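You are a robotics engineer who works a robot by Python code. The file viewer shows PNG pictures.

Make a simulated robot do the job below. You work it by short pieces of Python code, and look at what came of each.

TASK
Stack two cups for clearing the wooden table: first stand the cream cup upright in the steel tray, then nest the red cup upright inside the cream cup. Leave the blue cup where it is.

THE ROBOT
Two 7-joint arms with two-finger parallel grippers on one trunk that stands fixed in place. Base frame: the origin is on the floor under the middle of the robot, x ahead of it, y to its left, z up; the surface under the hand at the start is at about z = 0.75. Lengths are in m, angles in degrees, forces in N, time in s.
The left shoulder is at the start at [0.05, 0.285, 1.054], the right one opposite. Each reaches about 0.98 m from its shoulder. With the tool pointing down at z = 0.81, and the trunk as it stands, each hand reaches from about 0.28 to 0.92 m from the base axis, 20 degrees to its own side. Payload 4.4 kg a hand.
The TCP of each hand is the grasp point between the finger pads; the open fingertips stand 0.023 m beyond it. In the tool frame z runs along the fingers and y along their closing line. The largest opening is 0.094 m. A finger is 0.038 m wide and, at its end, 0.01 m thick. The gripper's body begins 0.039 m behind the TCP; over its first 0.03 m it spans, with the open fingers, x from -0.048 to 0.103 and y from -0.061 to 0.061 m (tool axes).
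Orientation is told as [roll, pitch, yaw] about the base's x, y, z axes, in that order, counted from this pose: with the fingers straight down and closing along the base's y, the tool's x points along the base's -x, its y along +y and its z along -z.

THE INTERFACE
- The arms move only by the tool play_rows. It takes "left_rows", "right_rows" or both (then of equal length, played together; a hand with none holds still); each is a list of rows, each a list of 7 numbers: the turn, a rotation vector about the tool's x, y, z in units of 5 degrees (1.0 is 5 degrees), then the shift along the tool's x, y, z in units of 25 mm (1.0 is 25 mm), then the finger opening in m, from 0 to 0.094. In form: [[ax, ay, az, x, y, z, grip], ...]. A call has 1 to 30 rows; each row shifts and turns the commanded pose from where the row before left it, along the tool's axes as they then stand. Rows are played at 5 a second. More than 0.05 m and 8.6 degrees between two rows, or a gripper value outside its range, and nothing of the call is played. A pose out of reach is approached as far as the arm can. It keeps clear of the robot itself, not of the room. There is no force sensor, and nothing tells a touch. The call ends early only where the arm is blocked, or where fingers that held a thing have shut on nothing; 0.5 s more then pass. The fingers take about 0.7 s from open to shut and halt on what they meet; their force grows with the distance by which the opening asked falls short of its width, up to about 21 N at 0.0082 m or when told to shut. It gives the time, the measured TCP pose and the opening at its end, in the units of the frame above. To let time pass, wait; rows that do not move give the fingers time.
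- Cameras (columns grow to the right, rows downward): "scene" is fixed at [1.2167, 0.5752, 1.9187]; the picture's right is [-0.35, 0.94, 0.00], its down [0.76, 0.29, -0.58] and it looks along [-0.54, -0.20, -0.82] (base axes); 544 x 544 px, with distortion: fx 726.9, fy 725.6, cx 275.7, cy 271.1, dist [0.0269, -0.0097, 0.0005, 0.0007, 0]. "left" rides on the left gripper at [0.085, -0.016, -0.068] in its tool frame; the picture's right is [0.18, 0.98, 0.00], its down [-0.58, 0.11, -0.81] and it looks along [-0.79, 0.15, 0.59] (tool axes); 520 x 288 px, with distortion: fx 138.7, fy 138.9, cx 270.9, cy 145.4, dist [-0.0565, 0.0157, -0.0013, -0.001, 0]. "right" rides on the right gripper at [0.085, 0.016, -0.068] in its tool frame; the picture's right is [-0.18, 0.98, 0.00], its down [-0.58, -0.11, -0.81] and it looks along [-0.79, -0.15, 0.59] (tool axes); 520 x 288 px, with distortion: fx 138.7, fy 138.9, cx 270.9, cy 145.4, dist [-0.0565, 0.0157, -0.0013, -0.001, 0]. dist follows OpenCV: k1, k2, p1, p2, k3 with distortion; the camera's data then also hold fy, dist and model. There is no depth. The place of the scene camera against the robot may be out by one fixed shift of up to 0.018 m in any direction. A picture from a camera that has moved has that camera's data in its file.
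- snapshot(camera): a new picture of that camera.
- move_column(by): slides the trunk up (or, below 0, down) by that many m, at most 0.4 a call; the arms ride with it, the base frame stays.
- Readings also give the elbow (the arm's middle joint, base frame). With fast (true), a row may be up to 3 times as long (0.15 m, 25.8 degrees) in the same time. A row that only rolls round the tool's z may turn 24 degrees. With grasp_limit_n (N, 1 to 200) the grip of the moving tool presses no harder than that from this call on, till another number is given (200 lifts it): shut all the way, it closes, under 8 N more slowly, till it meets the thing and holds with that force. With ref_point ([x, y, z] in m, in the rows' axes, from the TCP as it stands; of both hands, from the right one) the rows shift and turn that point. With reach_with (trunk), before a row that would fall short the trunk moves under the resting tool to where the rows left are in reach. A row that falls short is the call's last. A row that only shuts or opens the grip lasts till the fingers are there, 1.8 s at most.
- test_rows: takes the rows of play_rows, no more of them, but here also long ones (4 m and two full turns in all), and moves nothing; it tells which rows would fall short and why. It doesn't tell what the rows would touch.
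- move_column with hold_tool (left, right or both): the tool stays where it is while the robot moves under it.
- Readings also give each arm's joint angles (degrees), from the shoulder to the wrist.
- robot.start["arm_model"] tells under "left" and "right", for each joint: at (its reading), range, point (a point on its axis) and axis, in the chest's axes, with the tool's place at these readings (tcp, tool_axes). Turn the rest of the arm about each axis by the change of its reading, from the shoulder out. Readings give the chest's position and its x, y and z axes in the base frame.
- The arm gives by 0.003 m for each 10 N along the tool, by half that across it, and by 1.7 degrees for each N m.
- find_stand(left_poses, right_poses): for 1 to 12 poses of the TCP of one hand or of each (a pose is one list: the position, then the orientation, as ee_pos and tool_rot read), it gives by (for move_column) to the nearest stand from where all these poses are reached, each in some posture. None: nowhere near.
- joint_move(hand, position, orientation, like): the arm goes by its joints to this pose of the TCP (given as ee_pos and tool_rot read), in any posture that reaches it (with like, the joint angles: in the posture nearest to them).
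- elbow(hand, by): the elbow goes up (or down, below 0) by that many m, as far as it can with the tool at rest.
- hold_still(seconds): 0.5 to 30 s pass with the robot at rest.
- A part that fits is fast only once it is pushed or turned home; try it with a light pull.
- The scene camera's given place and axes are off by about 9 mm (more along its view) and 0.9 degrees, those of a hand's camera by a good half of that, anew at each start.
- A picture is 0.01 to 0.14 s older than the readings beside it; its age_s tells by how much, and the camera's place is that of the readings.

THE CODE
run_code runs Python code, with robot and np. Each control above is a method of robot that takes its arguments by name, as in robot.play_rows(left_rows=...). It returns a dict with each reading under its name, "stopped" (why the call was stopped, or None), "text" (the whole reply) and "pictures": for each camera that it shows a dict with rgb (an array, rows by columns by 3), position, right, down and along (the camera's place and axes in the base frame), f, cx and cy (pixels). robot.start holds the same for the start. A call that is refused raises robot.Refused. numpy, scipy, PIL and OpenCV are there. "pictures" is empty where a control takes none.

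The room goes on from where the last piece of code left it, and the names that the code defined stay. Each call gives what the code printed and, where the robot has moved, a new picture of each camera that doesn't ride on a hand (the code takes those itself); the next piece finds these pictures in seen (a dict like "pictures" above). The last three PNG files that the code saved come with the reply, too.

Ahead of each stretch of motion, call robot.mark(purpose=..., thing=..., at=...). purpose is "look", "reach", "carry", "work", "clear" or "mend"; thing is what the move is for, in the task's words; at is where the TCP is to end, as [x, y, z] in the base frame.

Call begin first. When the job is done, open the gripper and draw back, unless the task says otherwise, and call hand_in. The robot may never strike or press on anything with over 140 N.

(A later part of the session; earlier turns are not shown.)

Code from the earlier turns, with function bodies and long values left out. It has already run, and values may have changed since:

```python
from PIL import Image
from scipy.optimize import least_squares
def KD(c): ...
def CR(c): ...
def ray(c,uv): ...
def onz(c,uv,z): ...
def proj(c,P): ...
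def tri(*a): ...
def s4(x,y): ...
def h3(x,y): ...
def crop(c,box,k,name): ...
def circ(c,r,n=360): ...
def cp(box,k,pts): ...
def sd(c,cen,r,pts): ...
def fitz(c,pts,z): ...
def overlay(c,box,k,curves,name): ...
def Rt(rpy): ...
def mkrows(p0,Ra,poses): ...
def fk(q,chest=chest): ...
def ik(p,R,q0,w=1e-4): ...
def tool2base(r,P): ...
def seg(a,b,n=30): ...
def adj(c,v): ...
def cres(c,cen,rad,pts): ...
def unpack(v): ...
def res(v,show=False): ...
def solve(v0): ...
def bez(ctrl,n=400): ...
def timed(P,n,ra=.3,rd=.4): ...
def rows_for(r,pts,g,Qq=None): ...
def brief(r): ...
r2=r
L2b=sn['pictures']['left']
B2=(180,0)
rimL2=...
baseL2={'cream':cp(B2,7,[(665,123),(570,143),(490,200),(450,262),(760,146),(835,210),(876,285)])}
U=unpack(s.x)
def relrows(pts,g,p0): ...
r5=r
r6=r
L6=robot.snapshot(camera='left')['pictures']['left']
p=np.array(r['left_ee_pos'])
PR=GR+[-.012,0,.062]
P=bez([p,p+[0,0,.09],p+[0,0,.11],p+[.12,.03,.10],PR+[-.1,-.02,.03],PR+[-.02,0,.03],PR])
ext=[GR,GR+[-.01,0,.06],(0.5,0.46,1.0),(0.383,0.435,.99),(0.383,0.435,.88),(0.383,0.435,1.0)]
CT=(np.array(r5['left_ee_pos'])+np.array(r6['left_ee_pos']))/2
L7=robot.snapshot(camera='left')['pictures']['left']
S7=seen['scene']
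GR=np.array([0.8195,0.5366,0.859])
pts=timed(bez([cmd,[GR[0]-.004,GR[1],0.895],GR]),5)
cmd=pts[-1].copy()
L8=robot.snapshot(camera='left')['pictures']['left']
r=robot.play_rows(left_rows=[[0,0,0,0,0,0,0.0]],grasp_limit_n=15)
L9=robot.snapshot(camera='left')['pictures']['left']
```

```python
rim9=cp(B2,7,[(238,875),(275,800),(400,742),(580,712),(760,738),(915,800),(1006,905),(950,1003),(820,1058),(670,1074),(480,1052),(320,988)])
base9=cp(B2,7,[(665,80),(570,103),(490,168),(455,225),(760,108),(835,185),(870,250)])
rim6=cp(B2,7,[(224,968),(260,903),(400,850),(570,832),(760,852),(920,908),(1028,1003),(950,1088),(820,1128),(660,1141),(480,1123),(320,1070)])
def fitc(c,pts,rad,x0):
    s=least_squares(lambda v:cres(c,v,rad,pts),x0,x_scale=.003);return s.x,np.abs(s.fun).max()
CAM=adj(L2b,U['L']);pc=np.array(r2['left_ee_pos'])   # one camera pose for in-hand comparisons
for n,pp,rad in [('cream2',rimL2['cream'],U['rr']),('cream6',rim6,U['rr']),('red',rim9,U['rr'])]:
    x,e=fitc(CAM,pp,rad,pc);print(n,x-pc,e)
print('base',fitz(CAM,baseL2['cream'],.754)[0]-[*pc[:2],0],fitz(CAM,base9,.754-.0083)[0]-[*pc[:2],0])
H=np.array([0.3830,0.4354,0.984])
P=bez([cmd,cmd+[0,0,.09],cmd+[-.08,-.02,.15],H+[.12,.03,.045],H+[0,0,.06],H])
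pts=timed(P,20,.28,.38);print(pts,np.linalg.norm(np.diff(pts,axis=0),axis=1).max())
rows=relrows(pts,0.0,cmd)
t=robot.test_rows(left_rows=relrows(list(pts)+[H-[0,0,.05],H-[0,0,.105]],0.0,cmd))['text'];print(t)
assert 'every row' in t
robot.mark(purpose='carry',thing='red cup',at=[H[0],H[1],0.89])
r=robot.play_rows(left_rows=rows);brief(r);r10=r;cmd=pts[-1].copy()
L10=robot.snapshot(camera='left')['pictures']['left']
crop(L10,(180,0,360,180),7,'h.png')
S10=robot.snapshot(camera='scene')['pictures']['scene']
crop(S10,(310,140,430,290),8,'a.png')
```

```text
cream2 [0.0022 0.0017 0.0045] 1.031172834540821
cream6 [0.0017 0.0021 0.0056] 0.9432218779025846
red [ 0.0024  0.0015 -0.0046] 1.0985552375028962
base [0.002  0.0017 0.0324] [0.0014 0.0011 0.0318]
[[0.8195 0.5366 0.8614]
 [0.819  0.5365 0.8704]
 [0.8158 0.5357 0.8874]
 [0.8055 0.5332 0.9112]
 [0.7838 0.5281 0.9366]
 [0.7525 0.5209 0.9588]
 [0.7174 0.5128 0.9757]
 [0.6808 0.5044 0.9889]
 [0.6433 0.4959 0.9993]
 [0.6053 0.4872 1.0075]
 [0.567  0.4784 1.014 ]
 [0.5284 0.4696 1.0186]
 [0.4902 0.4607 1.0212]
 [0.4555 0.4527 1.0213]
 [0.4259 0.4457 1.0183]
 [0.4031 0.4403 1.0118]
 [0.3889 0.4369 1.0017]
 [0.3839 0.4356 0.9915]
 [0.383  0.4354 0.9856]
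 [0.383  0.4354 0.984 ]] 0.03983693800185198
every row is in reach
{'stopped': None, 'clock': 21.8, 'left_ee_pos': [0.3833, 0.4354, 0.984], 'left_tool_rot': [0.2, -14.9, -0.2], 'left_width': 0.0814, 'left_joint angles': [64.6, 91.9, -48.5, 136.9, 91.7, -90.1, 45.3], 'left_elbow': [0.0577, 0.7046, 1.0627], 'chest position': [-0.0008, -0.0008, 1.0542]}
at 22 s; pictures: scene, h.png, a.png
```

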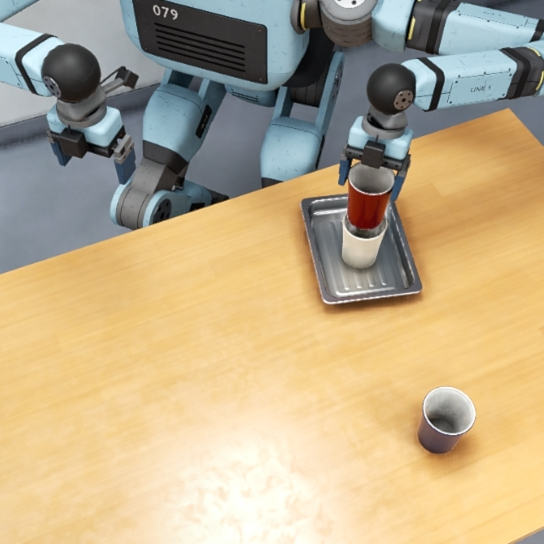

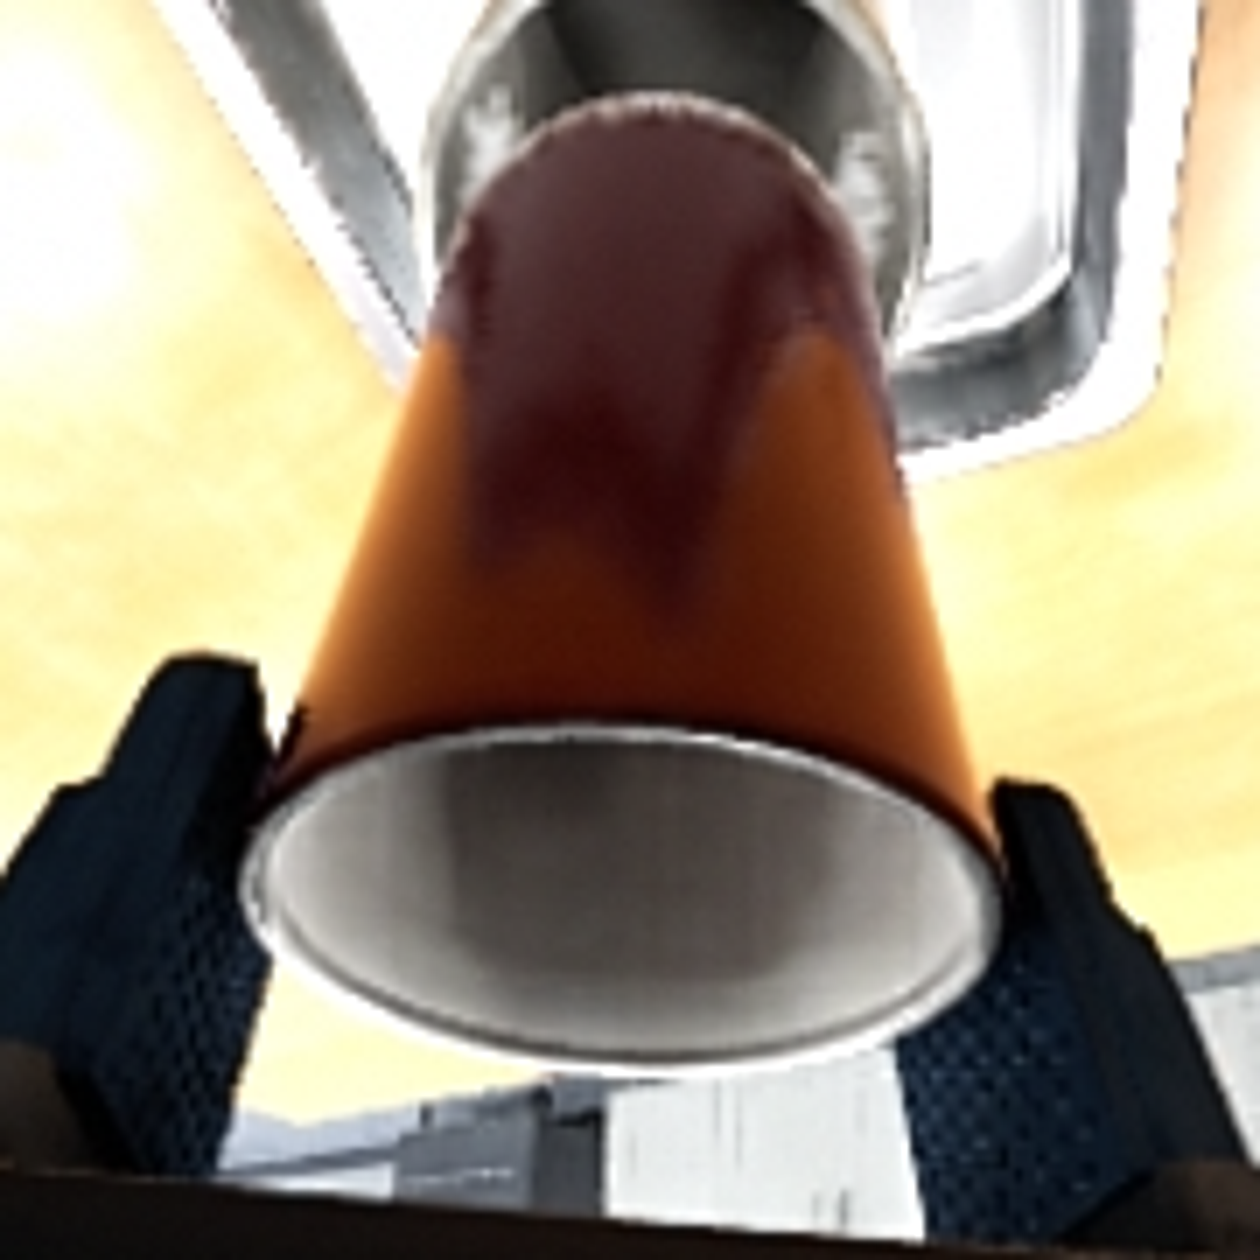

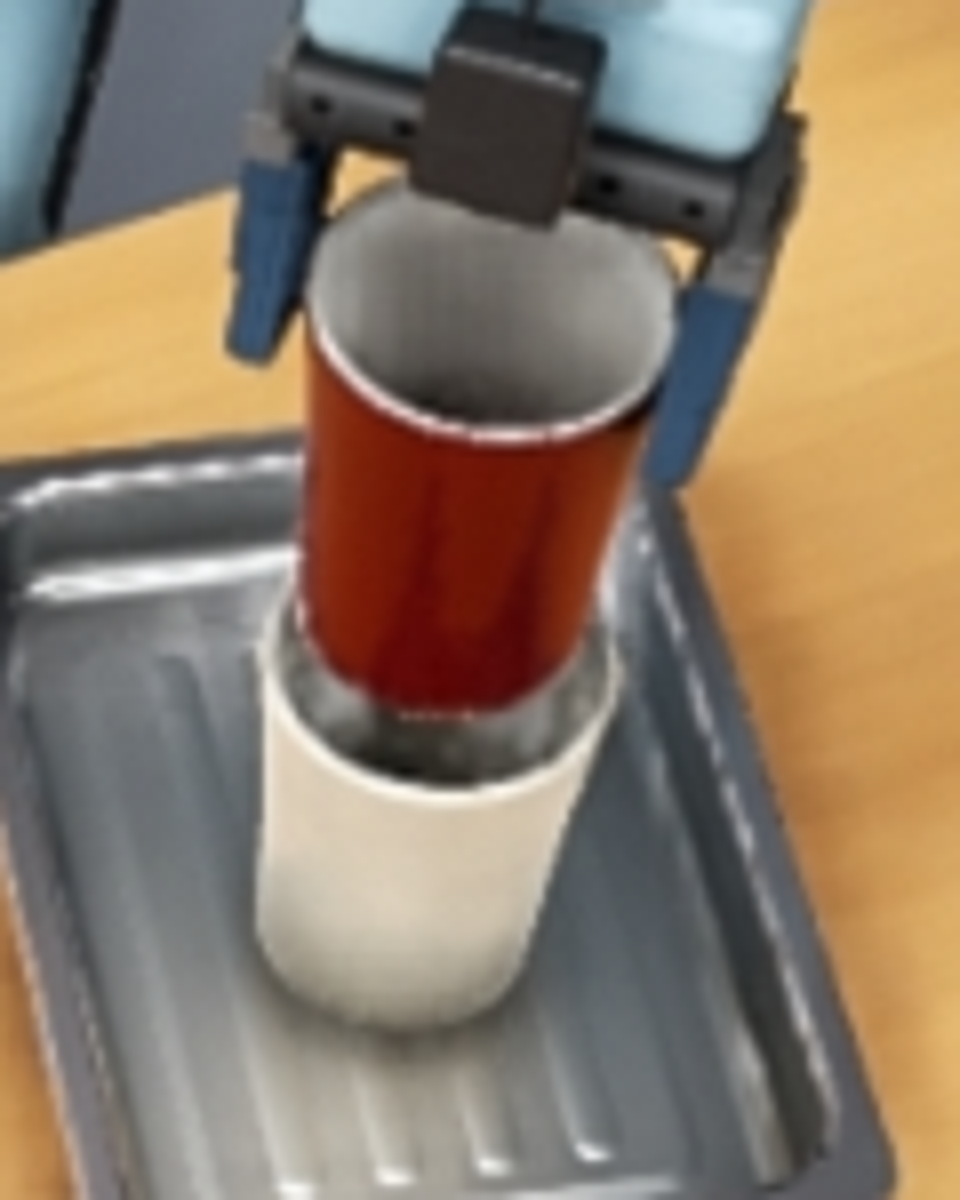

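```python
E=np.array([0.3824,0.4356,0.902])
pts=timed(bez([cmd,[E[0],E[1],.96],E]),8,.25,.55)
r=robot.play_rows(left_rows=relrows(pts,0.0,cmd));brief(r);r11=r;cmd=pts[-1].copy()
L11=robot.snapshot(camera='left')['pictures']['left']
crop(L11,(180,0,360,180),7,'h.png')
S11=robot.snapshot(camera='scene')['pictures']['scene']
crop(S11,(310,160,430,290),9,'a.png')
```

```text
{'stopped': None, 'clock': 23.9, 'left_ee_pos': [0.3822, 0.4345, 0.9055], 'left_tool_rot': [0.1, -15.1, -0.2], 'left_width': 0.0814, 'left_joint angles': [56.4, 94.3, -55.9, 138.8, 81.0, -78.0, 46.3], 'left_elbow': [0.0449, 0.707, 1.0721], 'chest position': [-0.0011, -0.0012, 1.0543]}
at 24 s; pictures: scene, h.png, a.png
```

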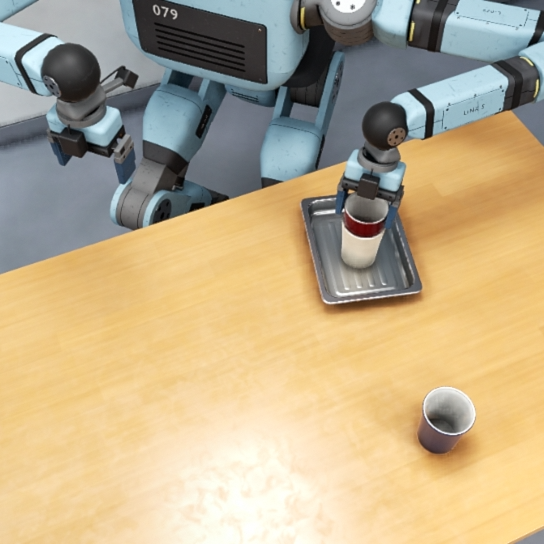

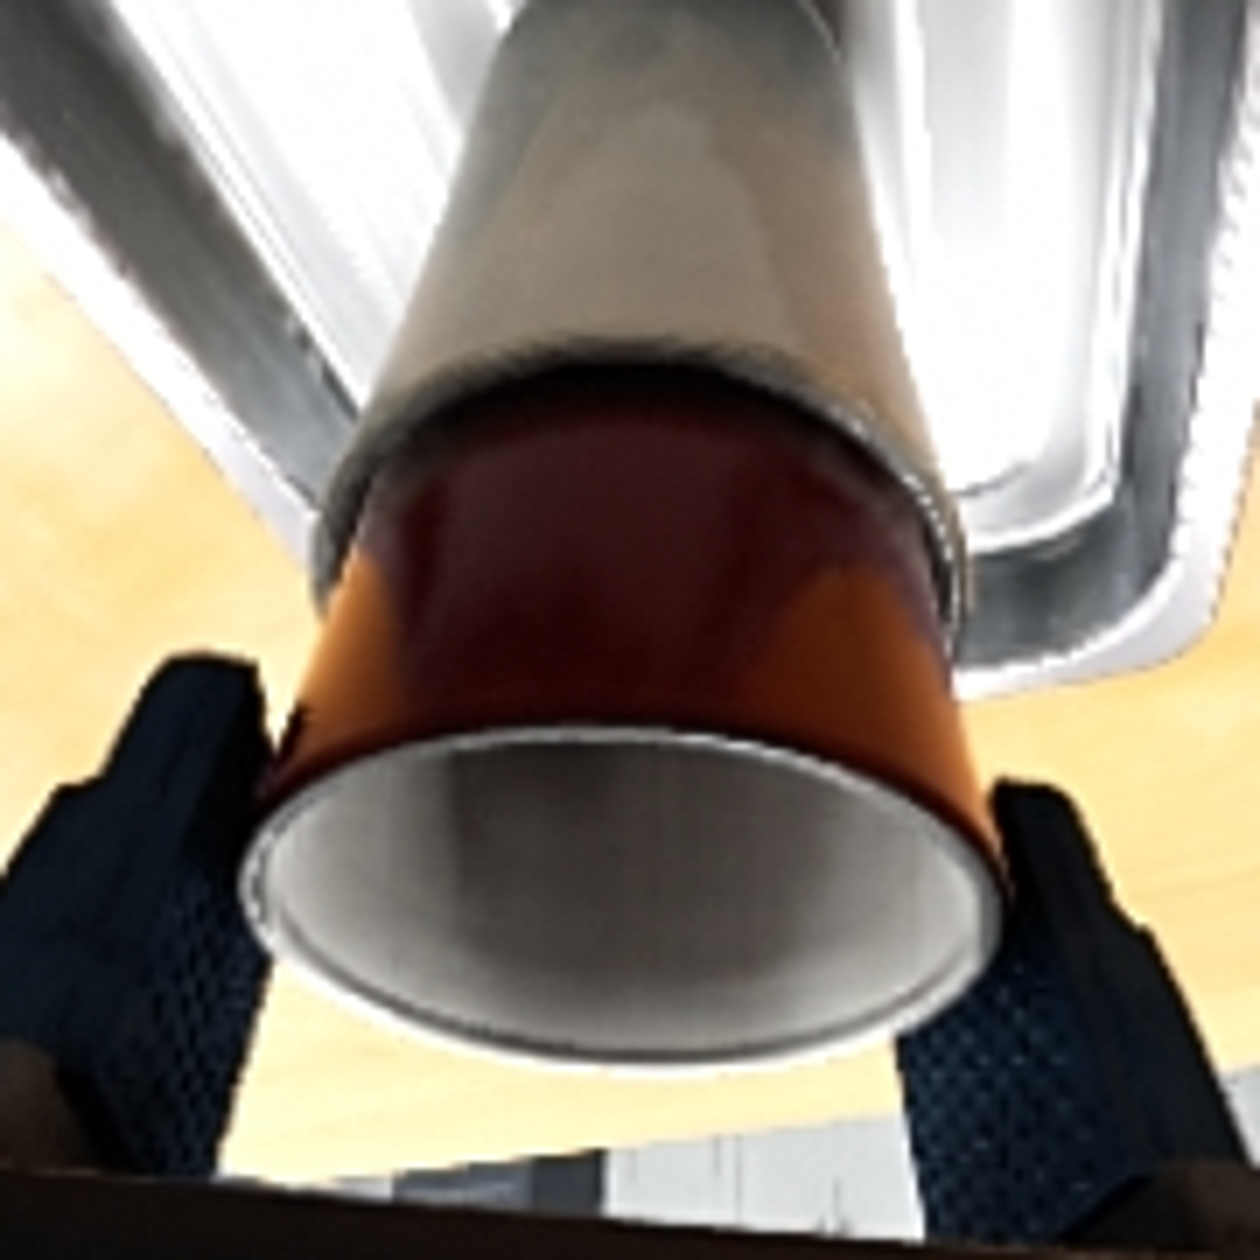

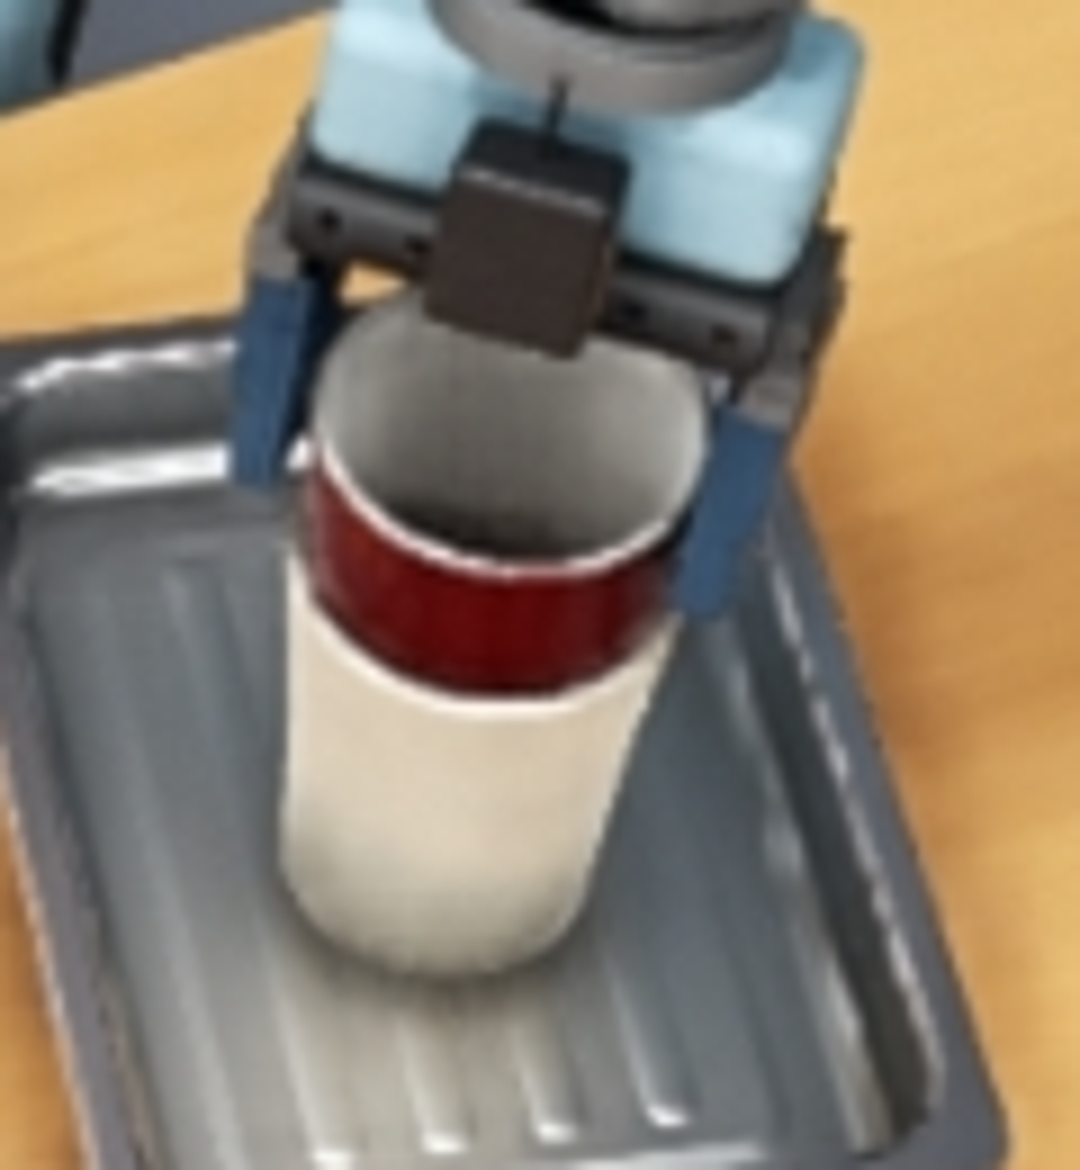

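```python
L11b=robot.snapshot(camera='left')['pictures']['left']
print(L10['position'],L11['position'],L11b['position'],L10['along'],L11b['along'])
def gam(c,box,k,name,g=.5):
    a=(255*(c['rgb']/255.)**g).astype(np.uint8)
    Image.fromarray(a).crop(box).resize(((box[2]-box[0])*k,(box[3]-box[1])*k),Image.BICUBIC).save(name)
gam(L11b,(205,35,335,160),10,'h.png');gam(L10,(205,35,335,160),10,'l.png')
rim11=cp(B2,7,[(311,560),(335,475),(420,385),(530,345),(640,333),(770,358),(880,425),(950,510),(973,590)])
x,e=fitc(CAM,rim11,U['rr'],pc-[0,0,.04]);print(x-pc,e)
R11=robot.snapshot(camera='right')['pictures']['right'];print(proj(R11,[.383,.435,.87]))
```

```text
[0.2821 0.4195 1.0273] [0.279  0.4189 0.9491] [0.279  0.4189 0.9491] [ 0.9183  0.1469 -0.3678] [ 0.9196  0.1466 -0.3645]
[ 0.003   0.0012 -0.0478] 0.461674830593029
[[ 1.1794e+08 -1.1320e+08]]
at 24 s; pictures: h.png, l.png
```

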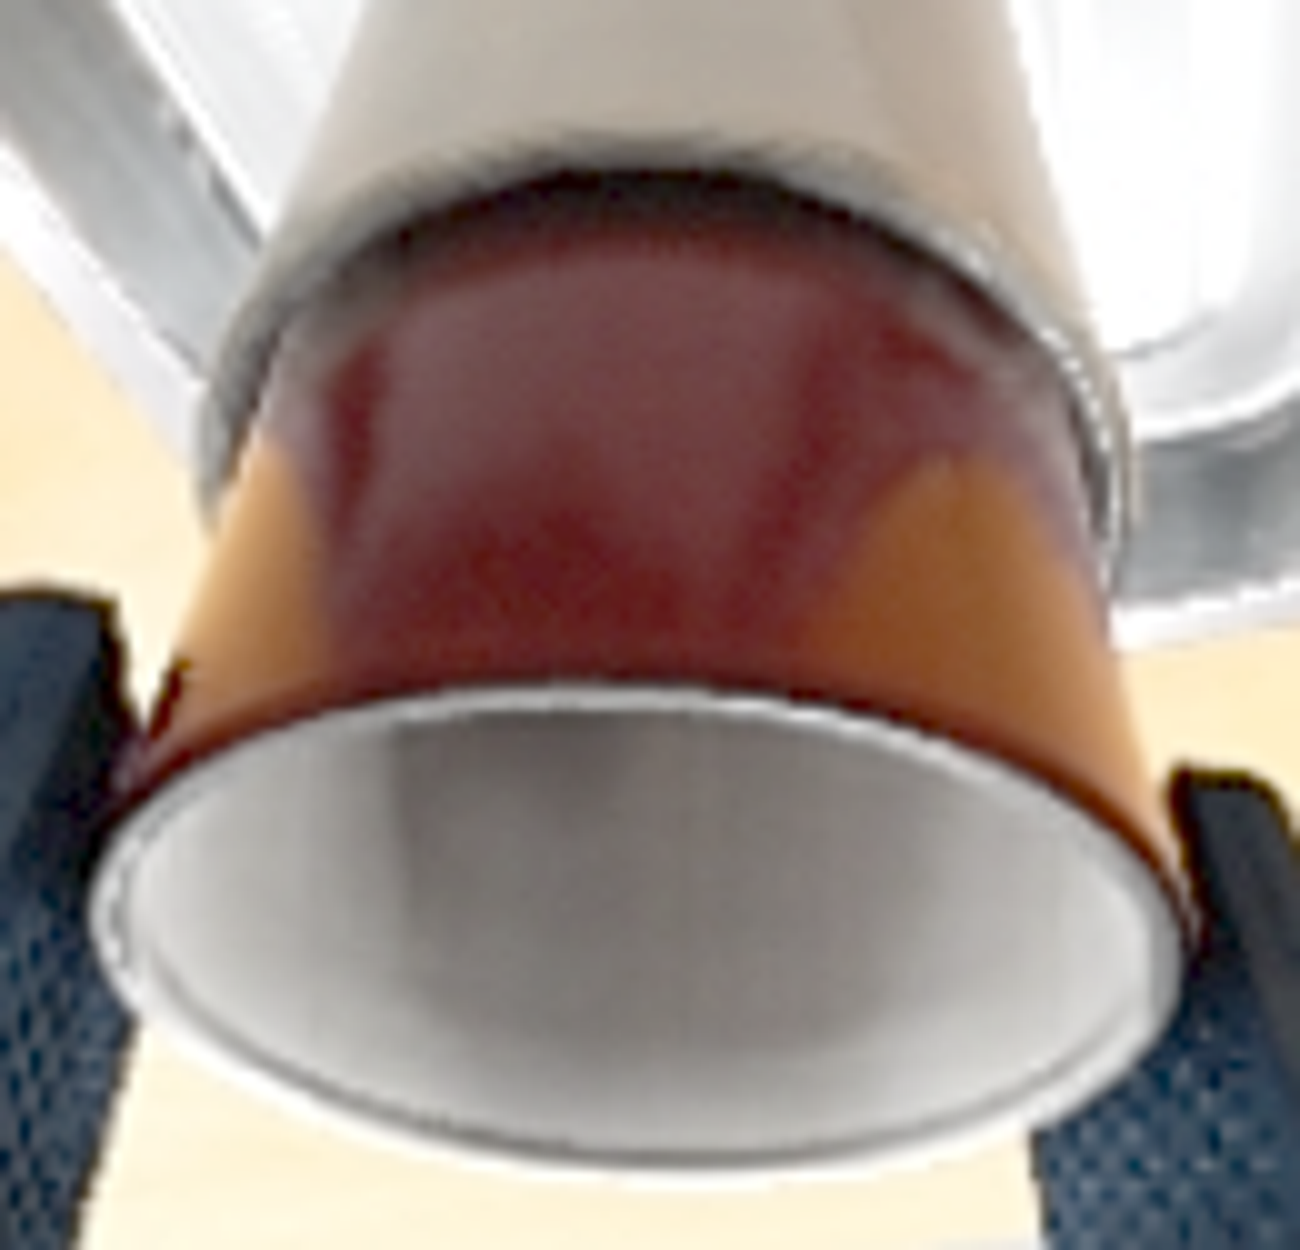

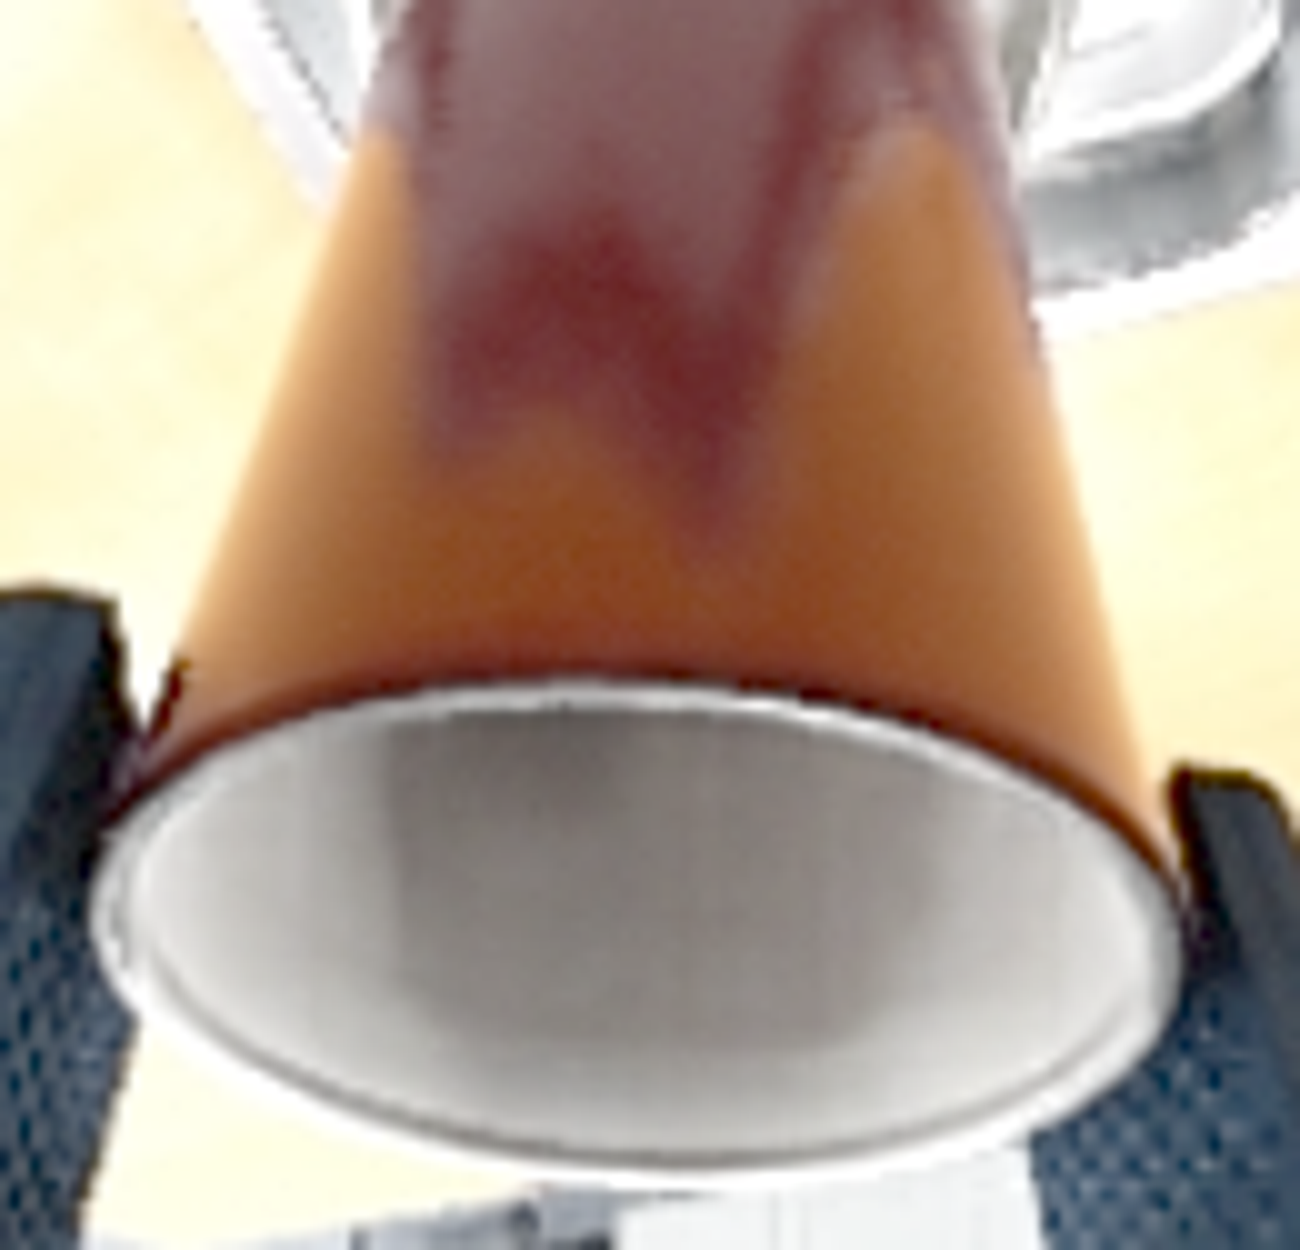

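```python
F=cmd+[0.0,0.02,0.14]
robot.mark(purpose='clear',thing='red cup',at=F.tolist())
r=robot.play_rows(left_rows=[[0,0,0,0,0,0,0.094]]);brief(r);r12=r
L12=robot.snapshot(camera='left')['pictures']['left']
crop(L12,(180,0,360,180),7,'h.png')
assert r['left_width']>0.09
pts=timed(bez([cmd,cmd+[0,0,.06],cmd+[0,0,.1],F]),7,.35,.35)
r=robot.play_rows(left_rows=relrows(pts,.094,cmd));brief(r);r13=r;cmd=pts[-1].copy()
L13=robot.snapshot(camera='left')['pictures']['left']
Image.fromarray(L13['rgb']).resize((1560,864),Image.LANCZOS).save('l.png')
S13=robot.snapshot(camera='scene')['pictures']['scene']
overlay(adj(S13,U['S']),(295,160,430,310),8,[circ([CT[0]+.001,CT[1]+.001,U['zr']+.0025+.043],U['rr'],40),circ([CT[0]+.001,CT[1]+.001,U['zt']+.0045],U['rb'],40)],'a.png')
```

```text
{'stopped': None, 'clock': 24.6, 'left_ee_pos': [0.3814, 0.4359, 0.9028], 'left_tool_rot': [0.2, -15.1, -0.2], 'left_width': 0.0937, 'left_joint angles': [56.1, 94.3, -56.2, 138.9, 80.6, -77.7, 46.4], 'left_elbow': [0.0449, 0.707, 1.0721], 'chest position': [-0.0011, -0.001, 1.0542]}
{'stopped': None, 'clock': 26.2, 'left_ee_pos': [0.3823, 0.4544, 1.0416], 'left_tool_rot': [0.1, -15.1, -0.2], 'left_width': 0.0937, 'left_joint angles': [66.8, 91.5, -40.7, 132.7, 98.2, -97.4, 41.8], 'left_elbow': [0.0583, 0.7069, 1.0689], 'chest position': [-0.001, -0.0009, 1.0542]}
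at 26 s; pictures: scene, h.png, l.png, a.png
```

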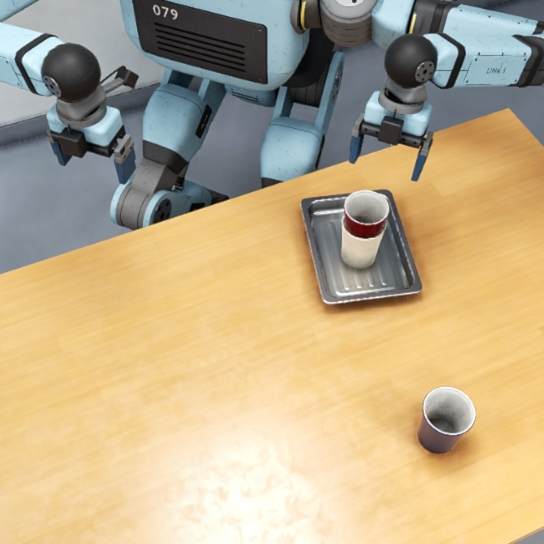

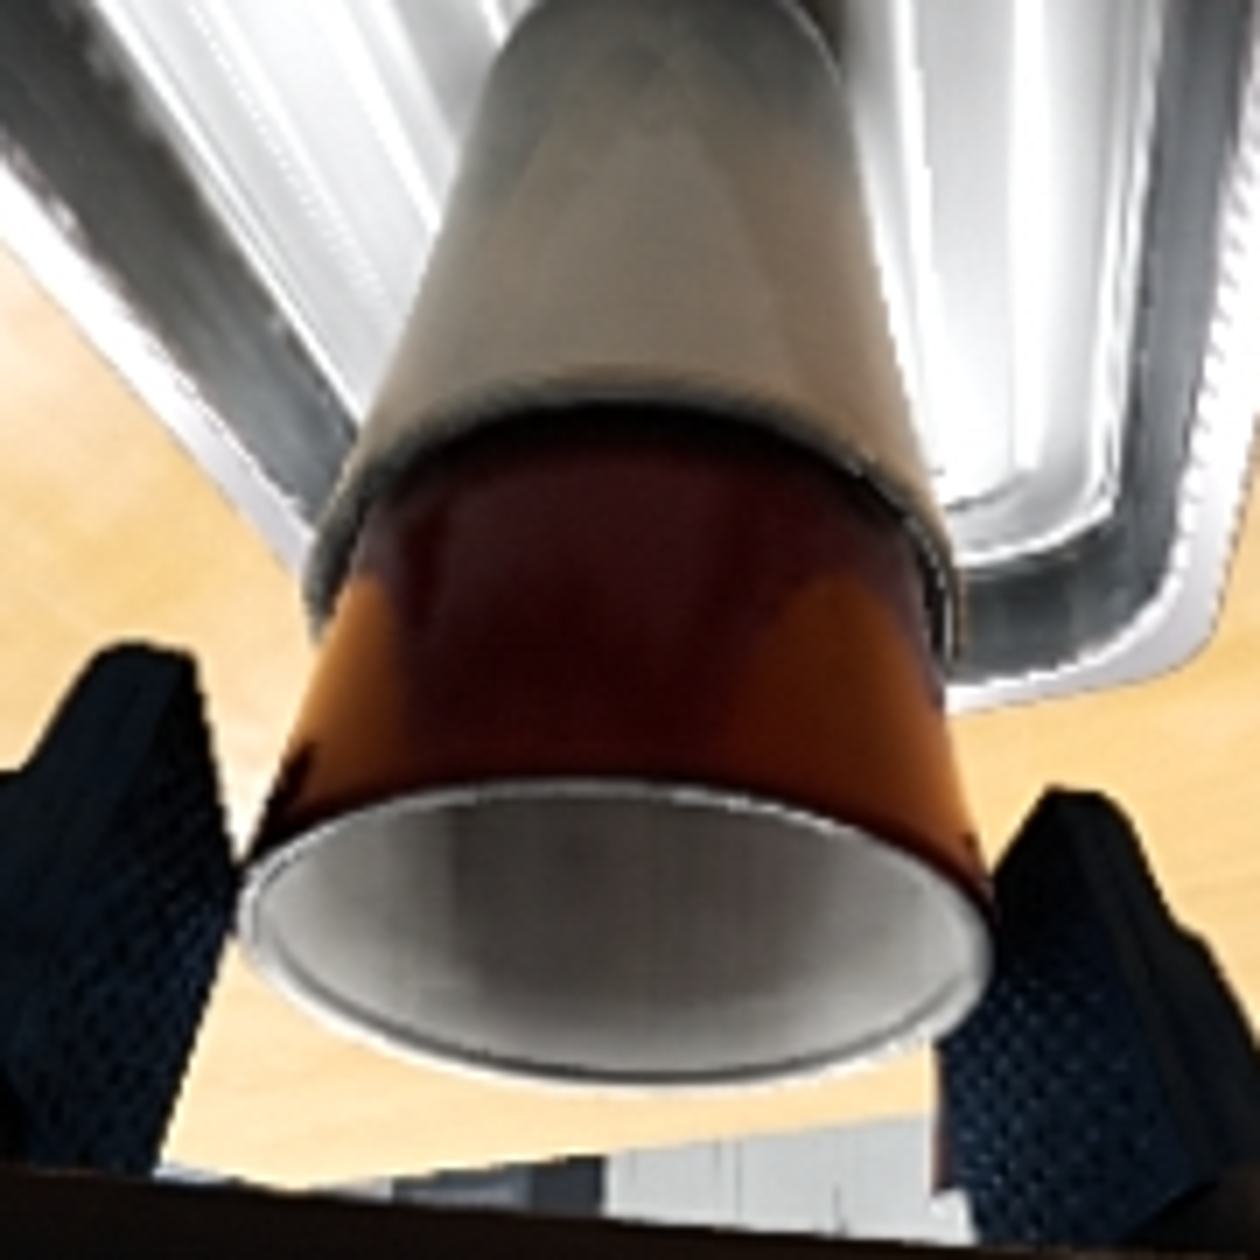

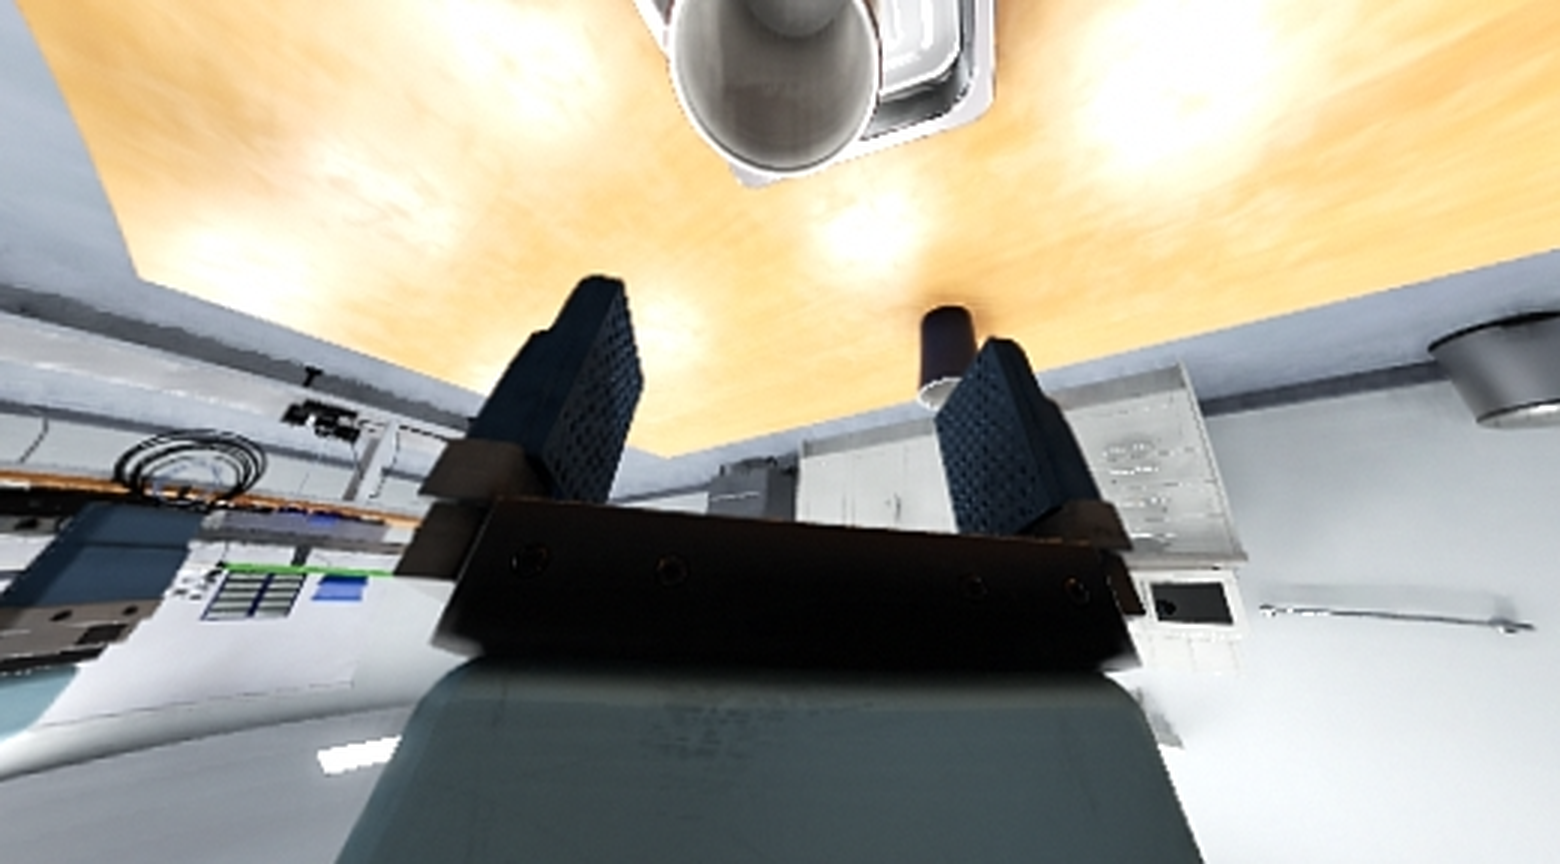

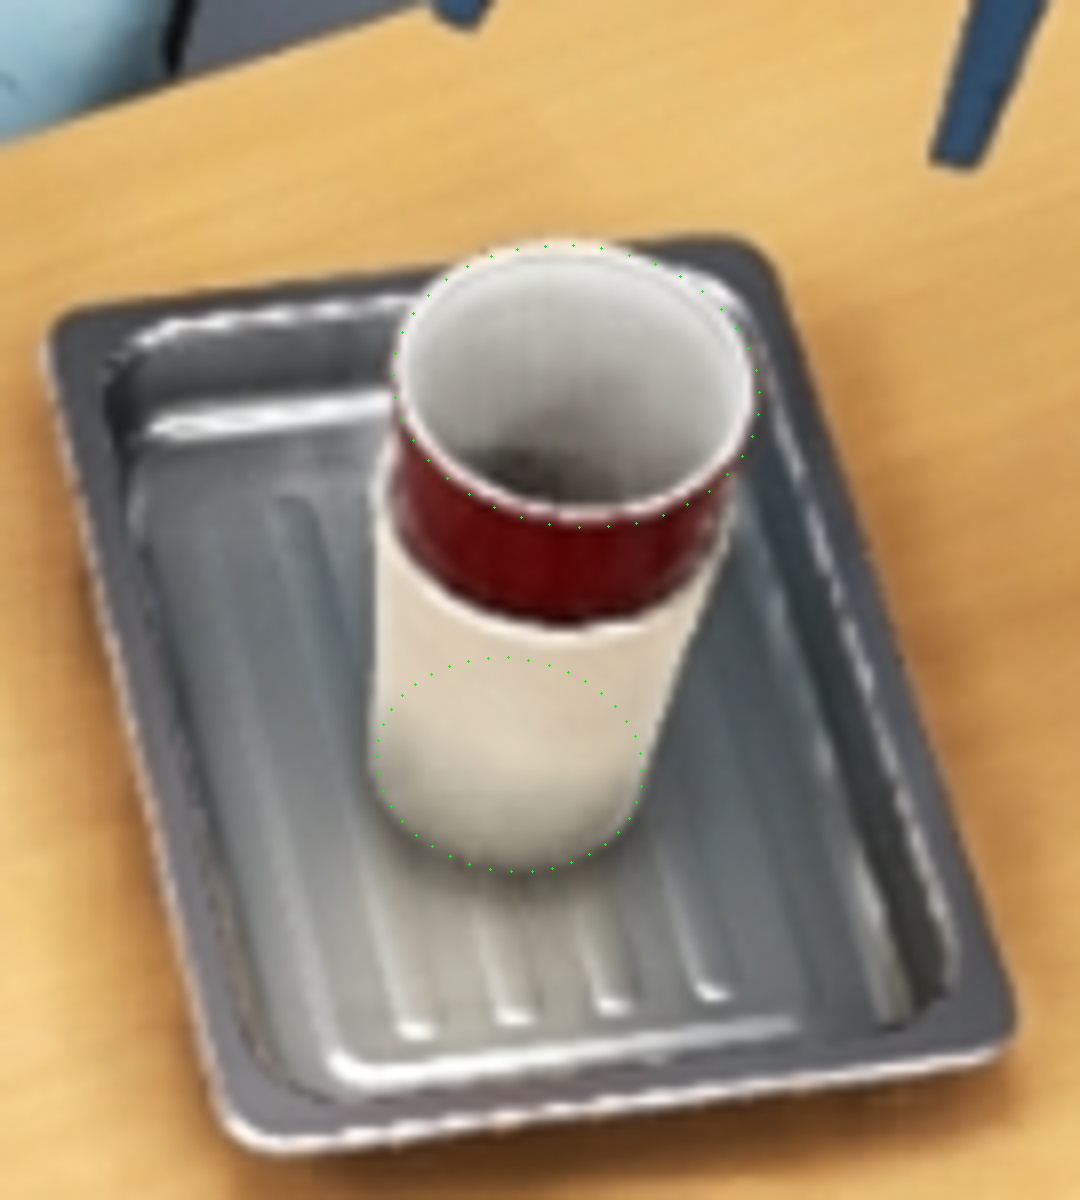

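Request:
hand_in()

```text
Handed in.
```

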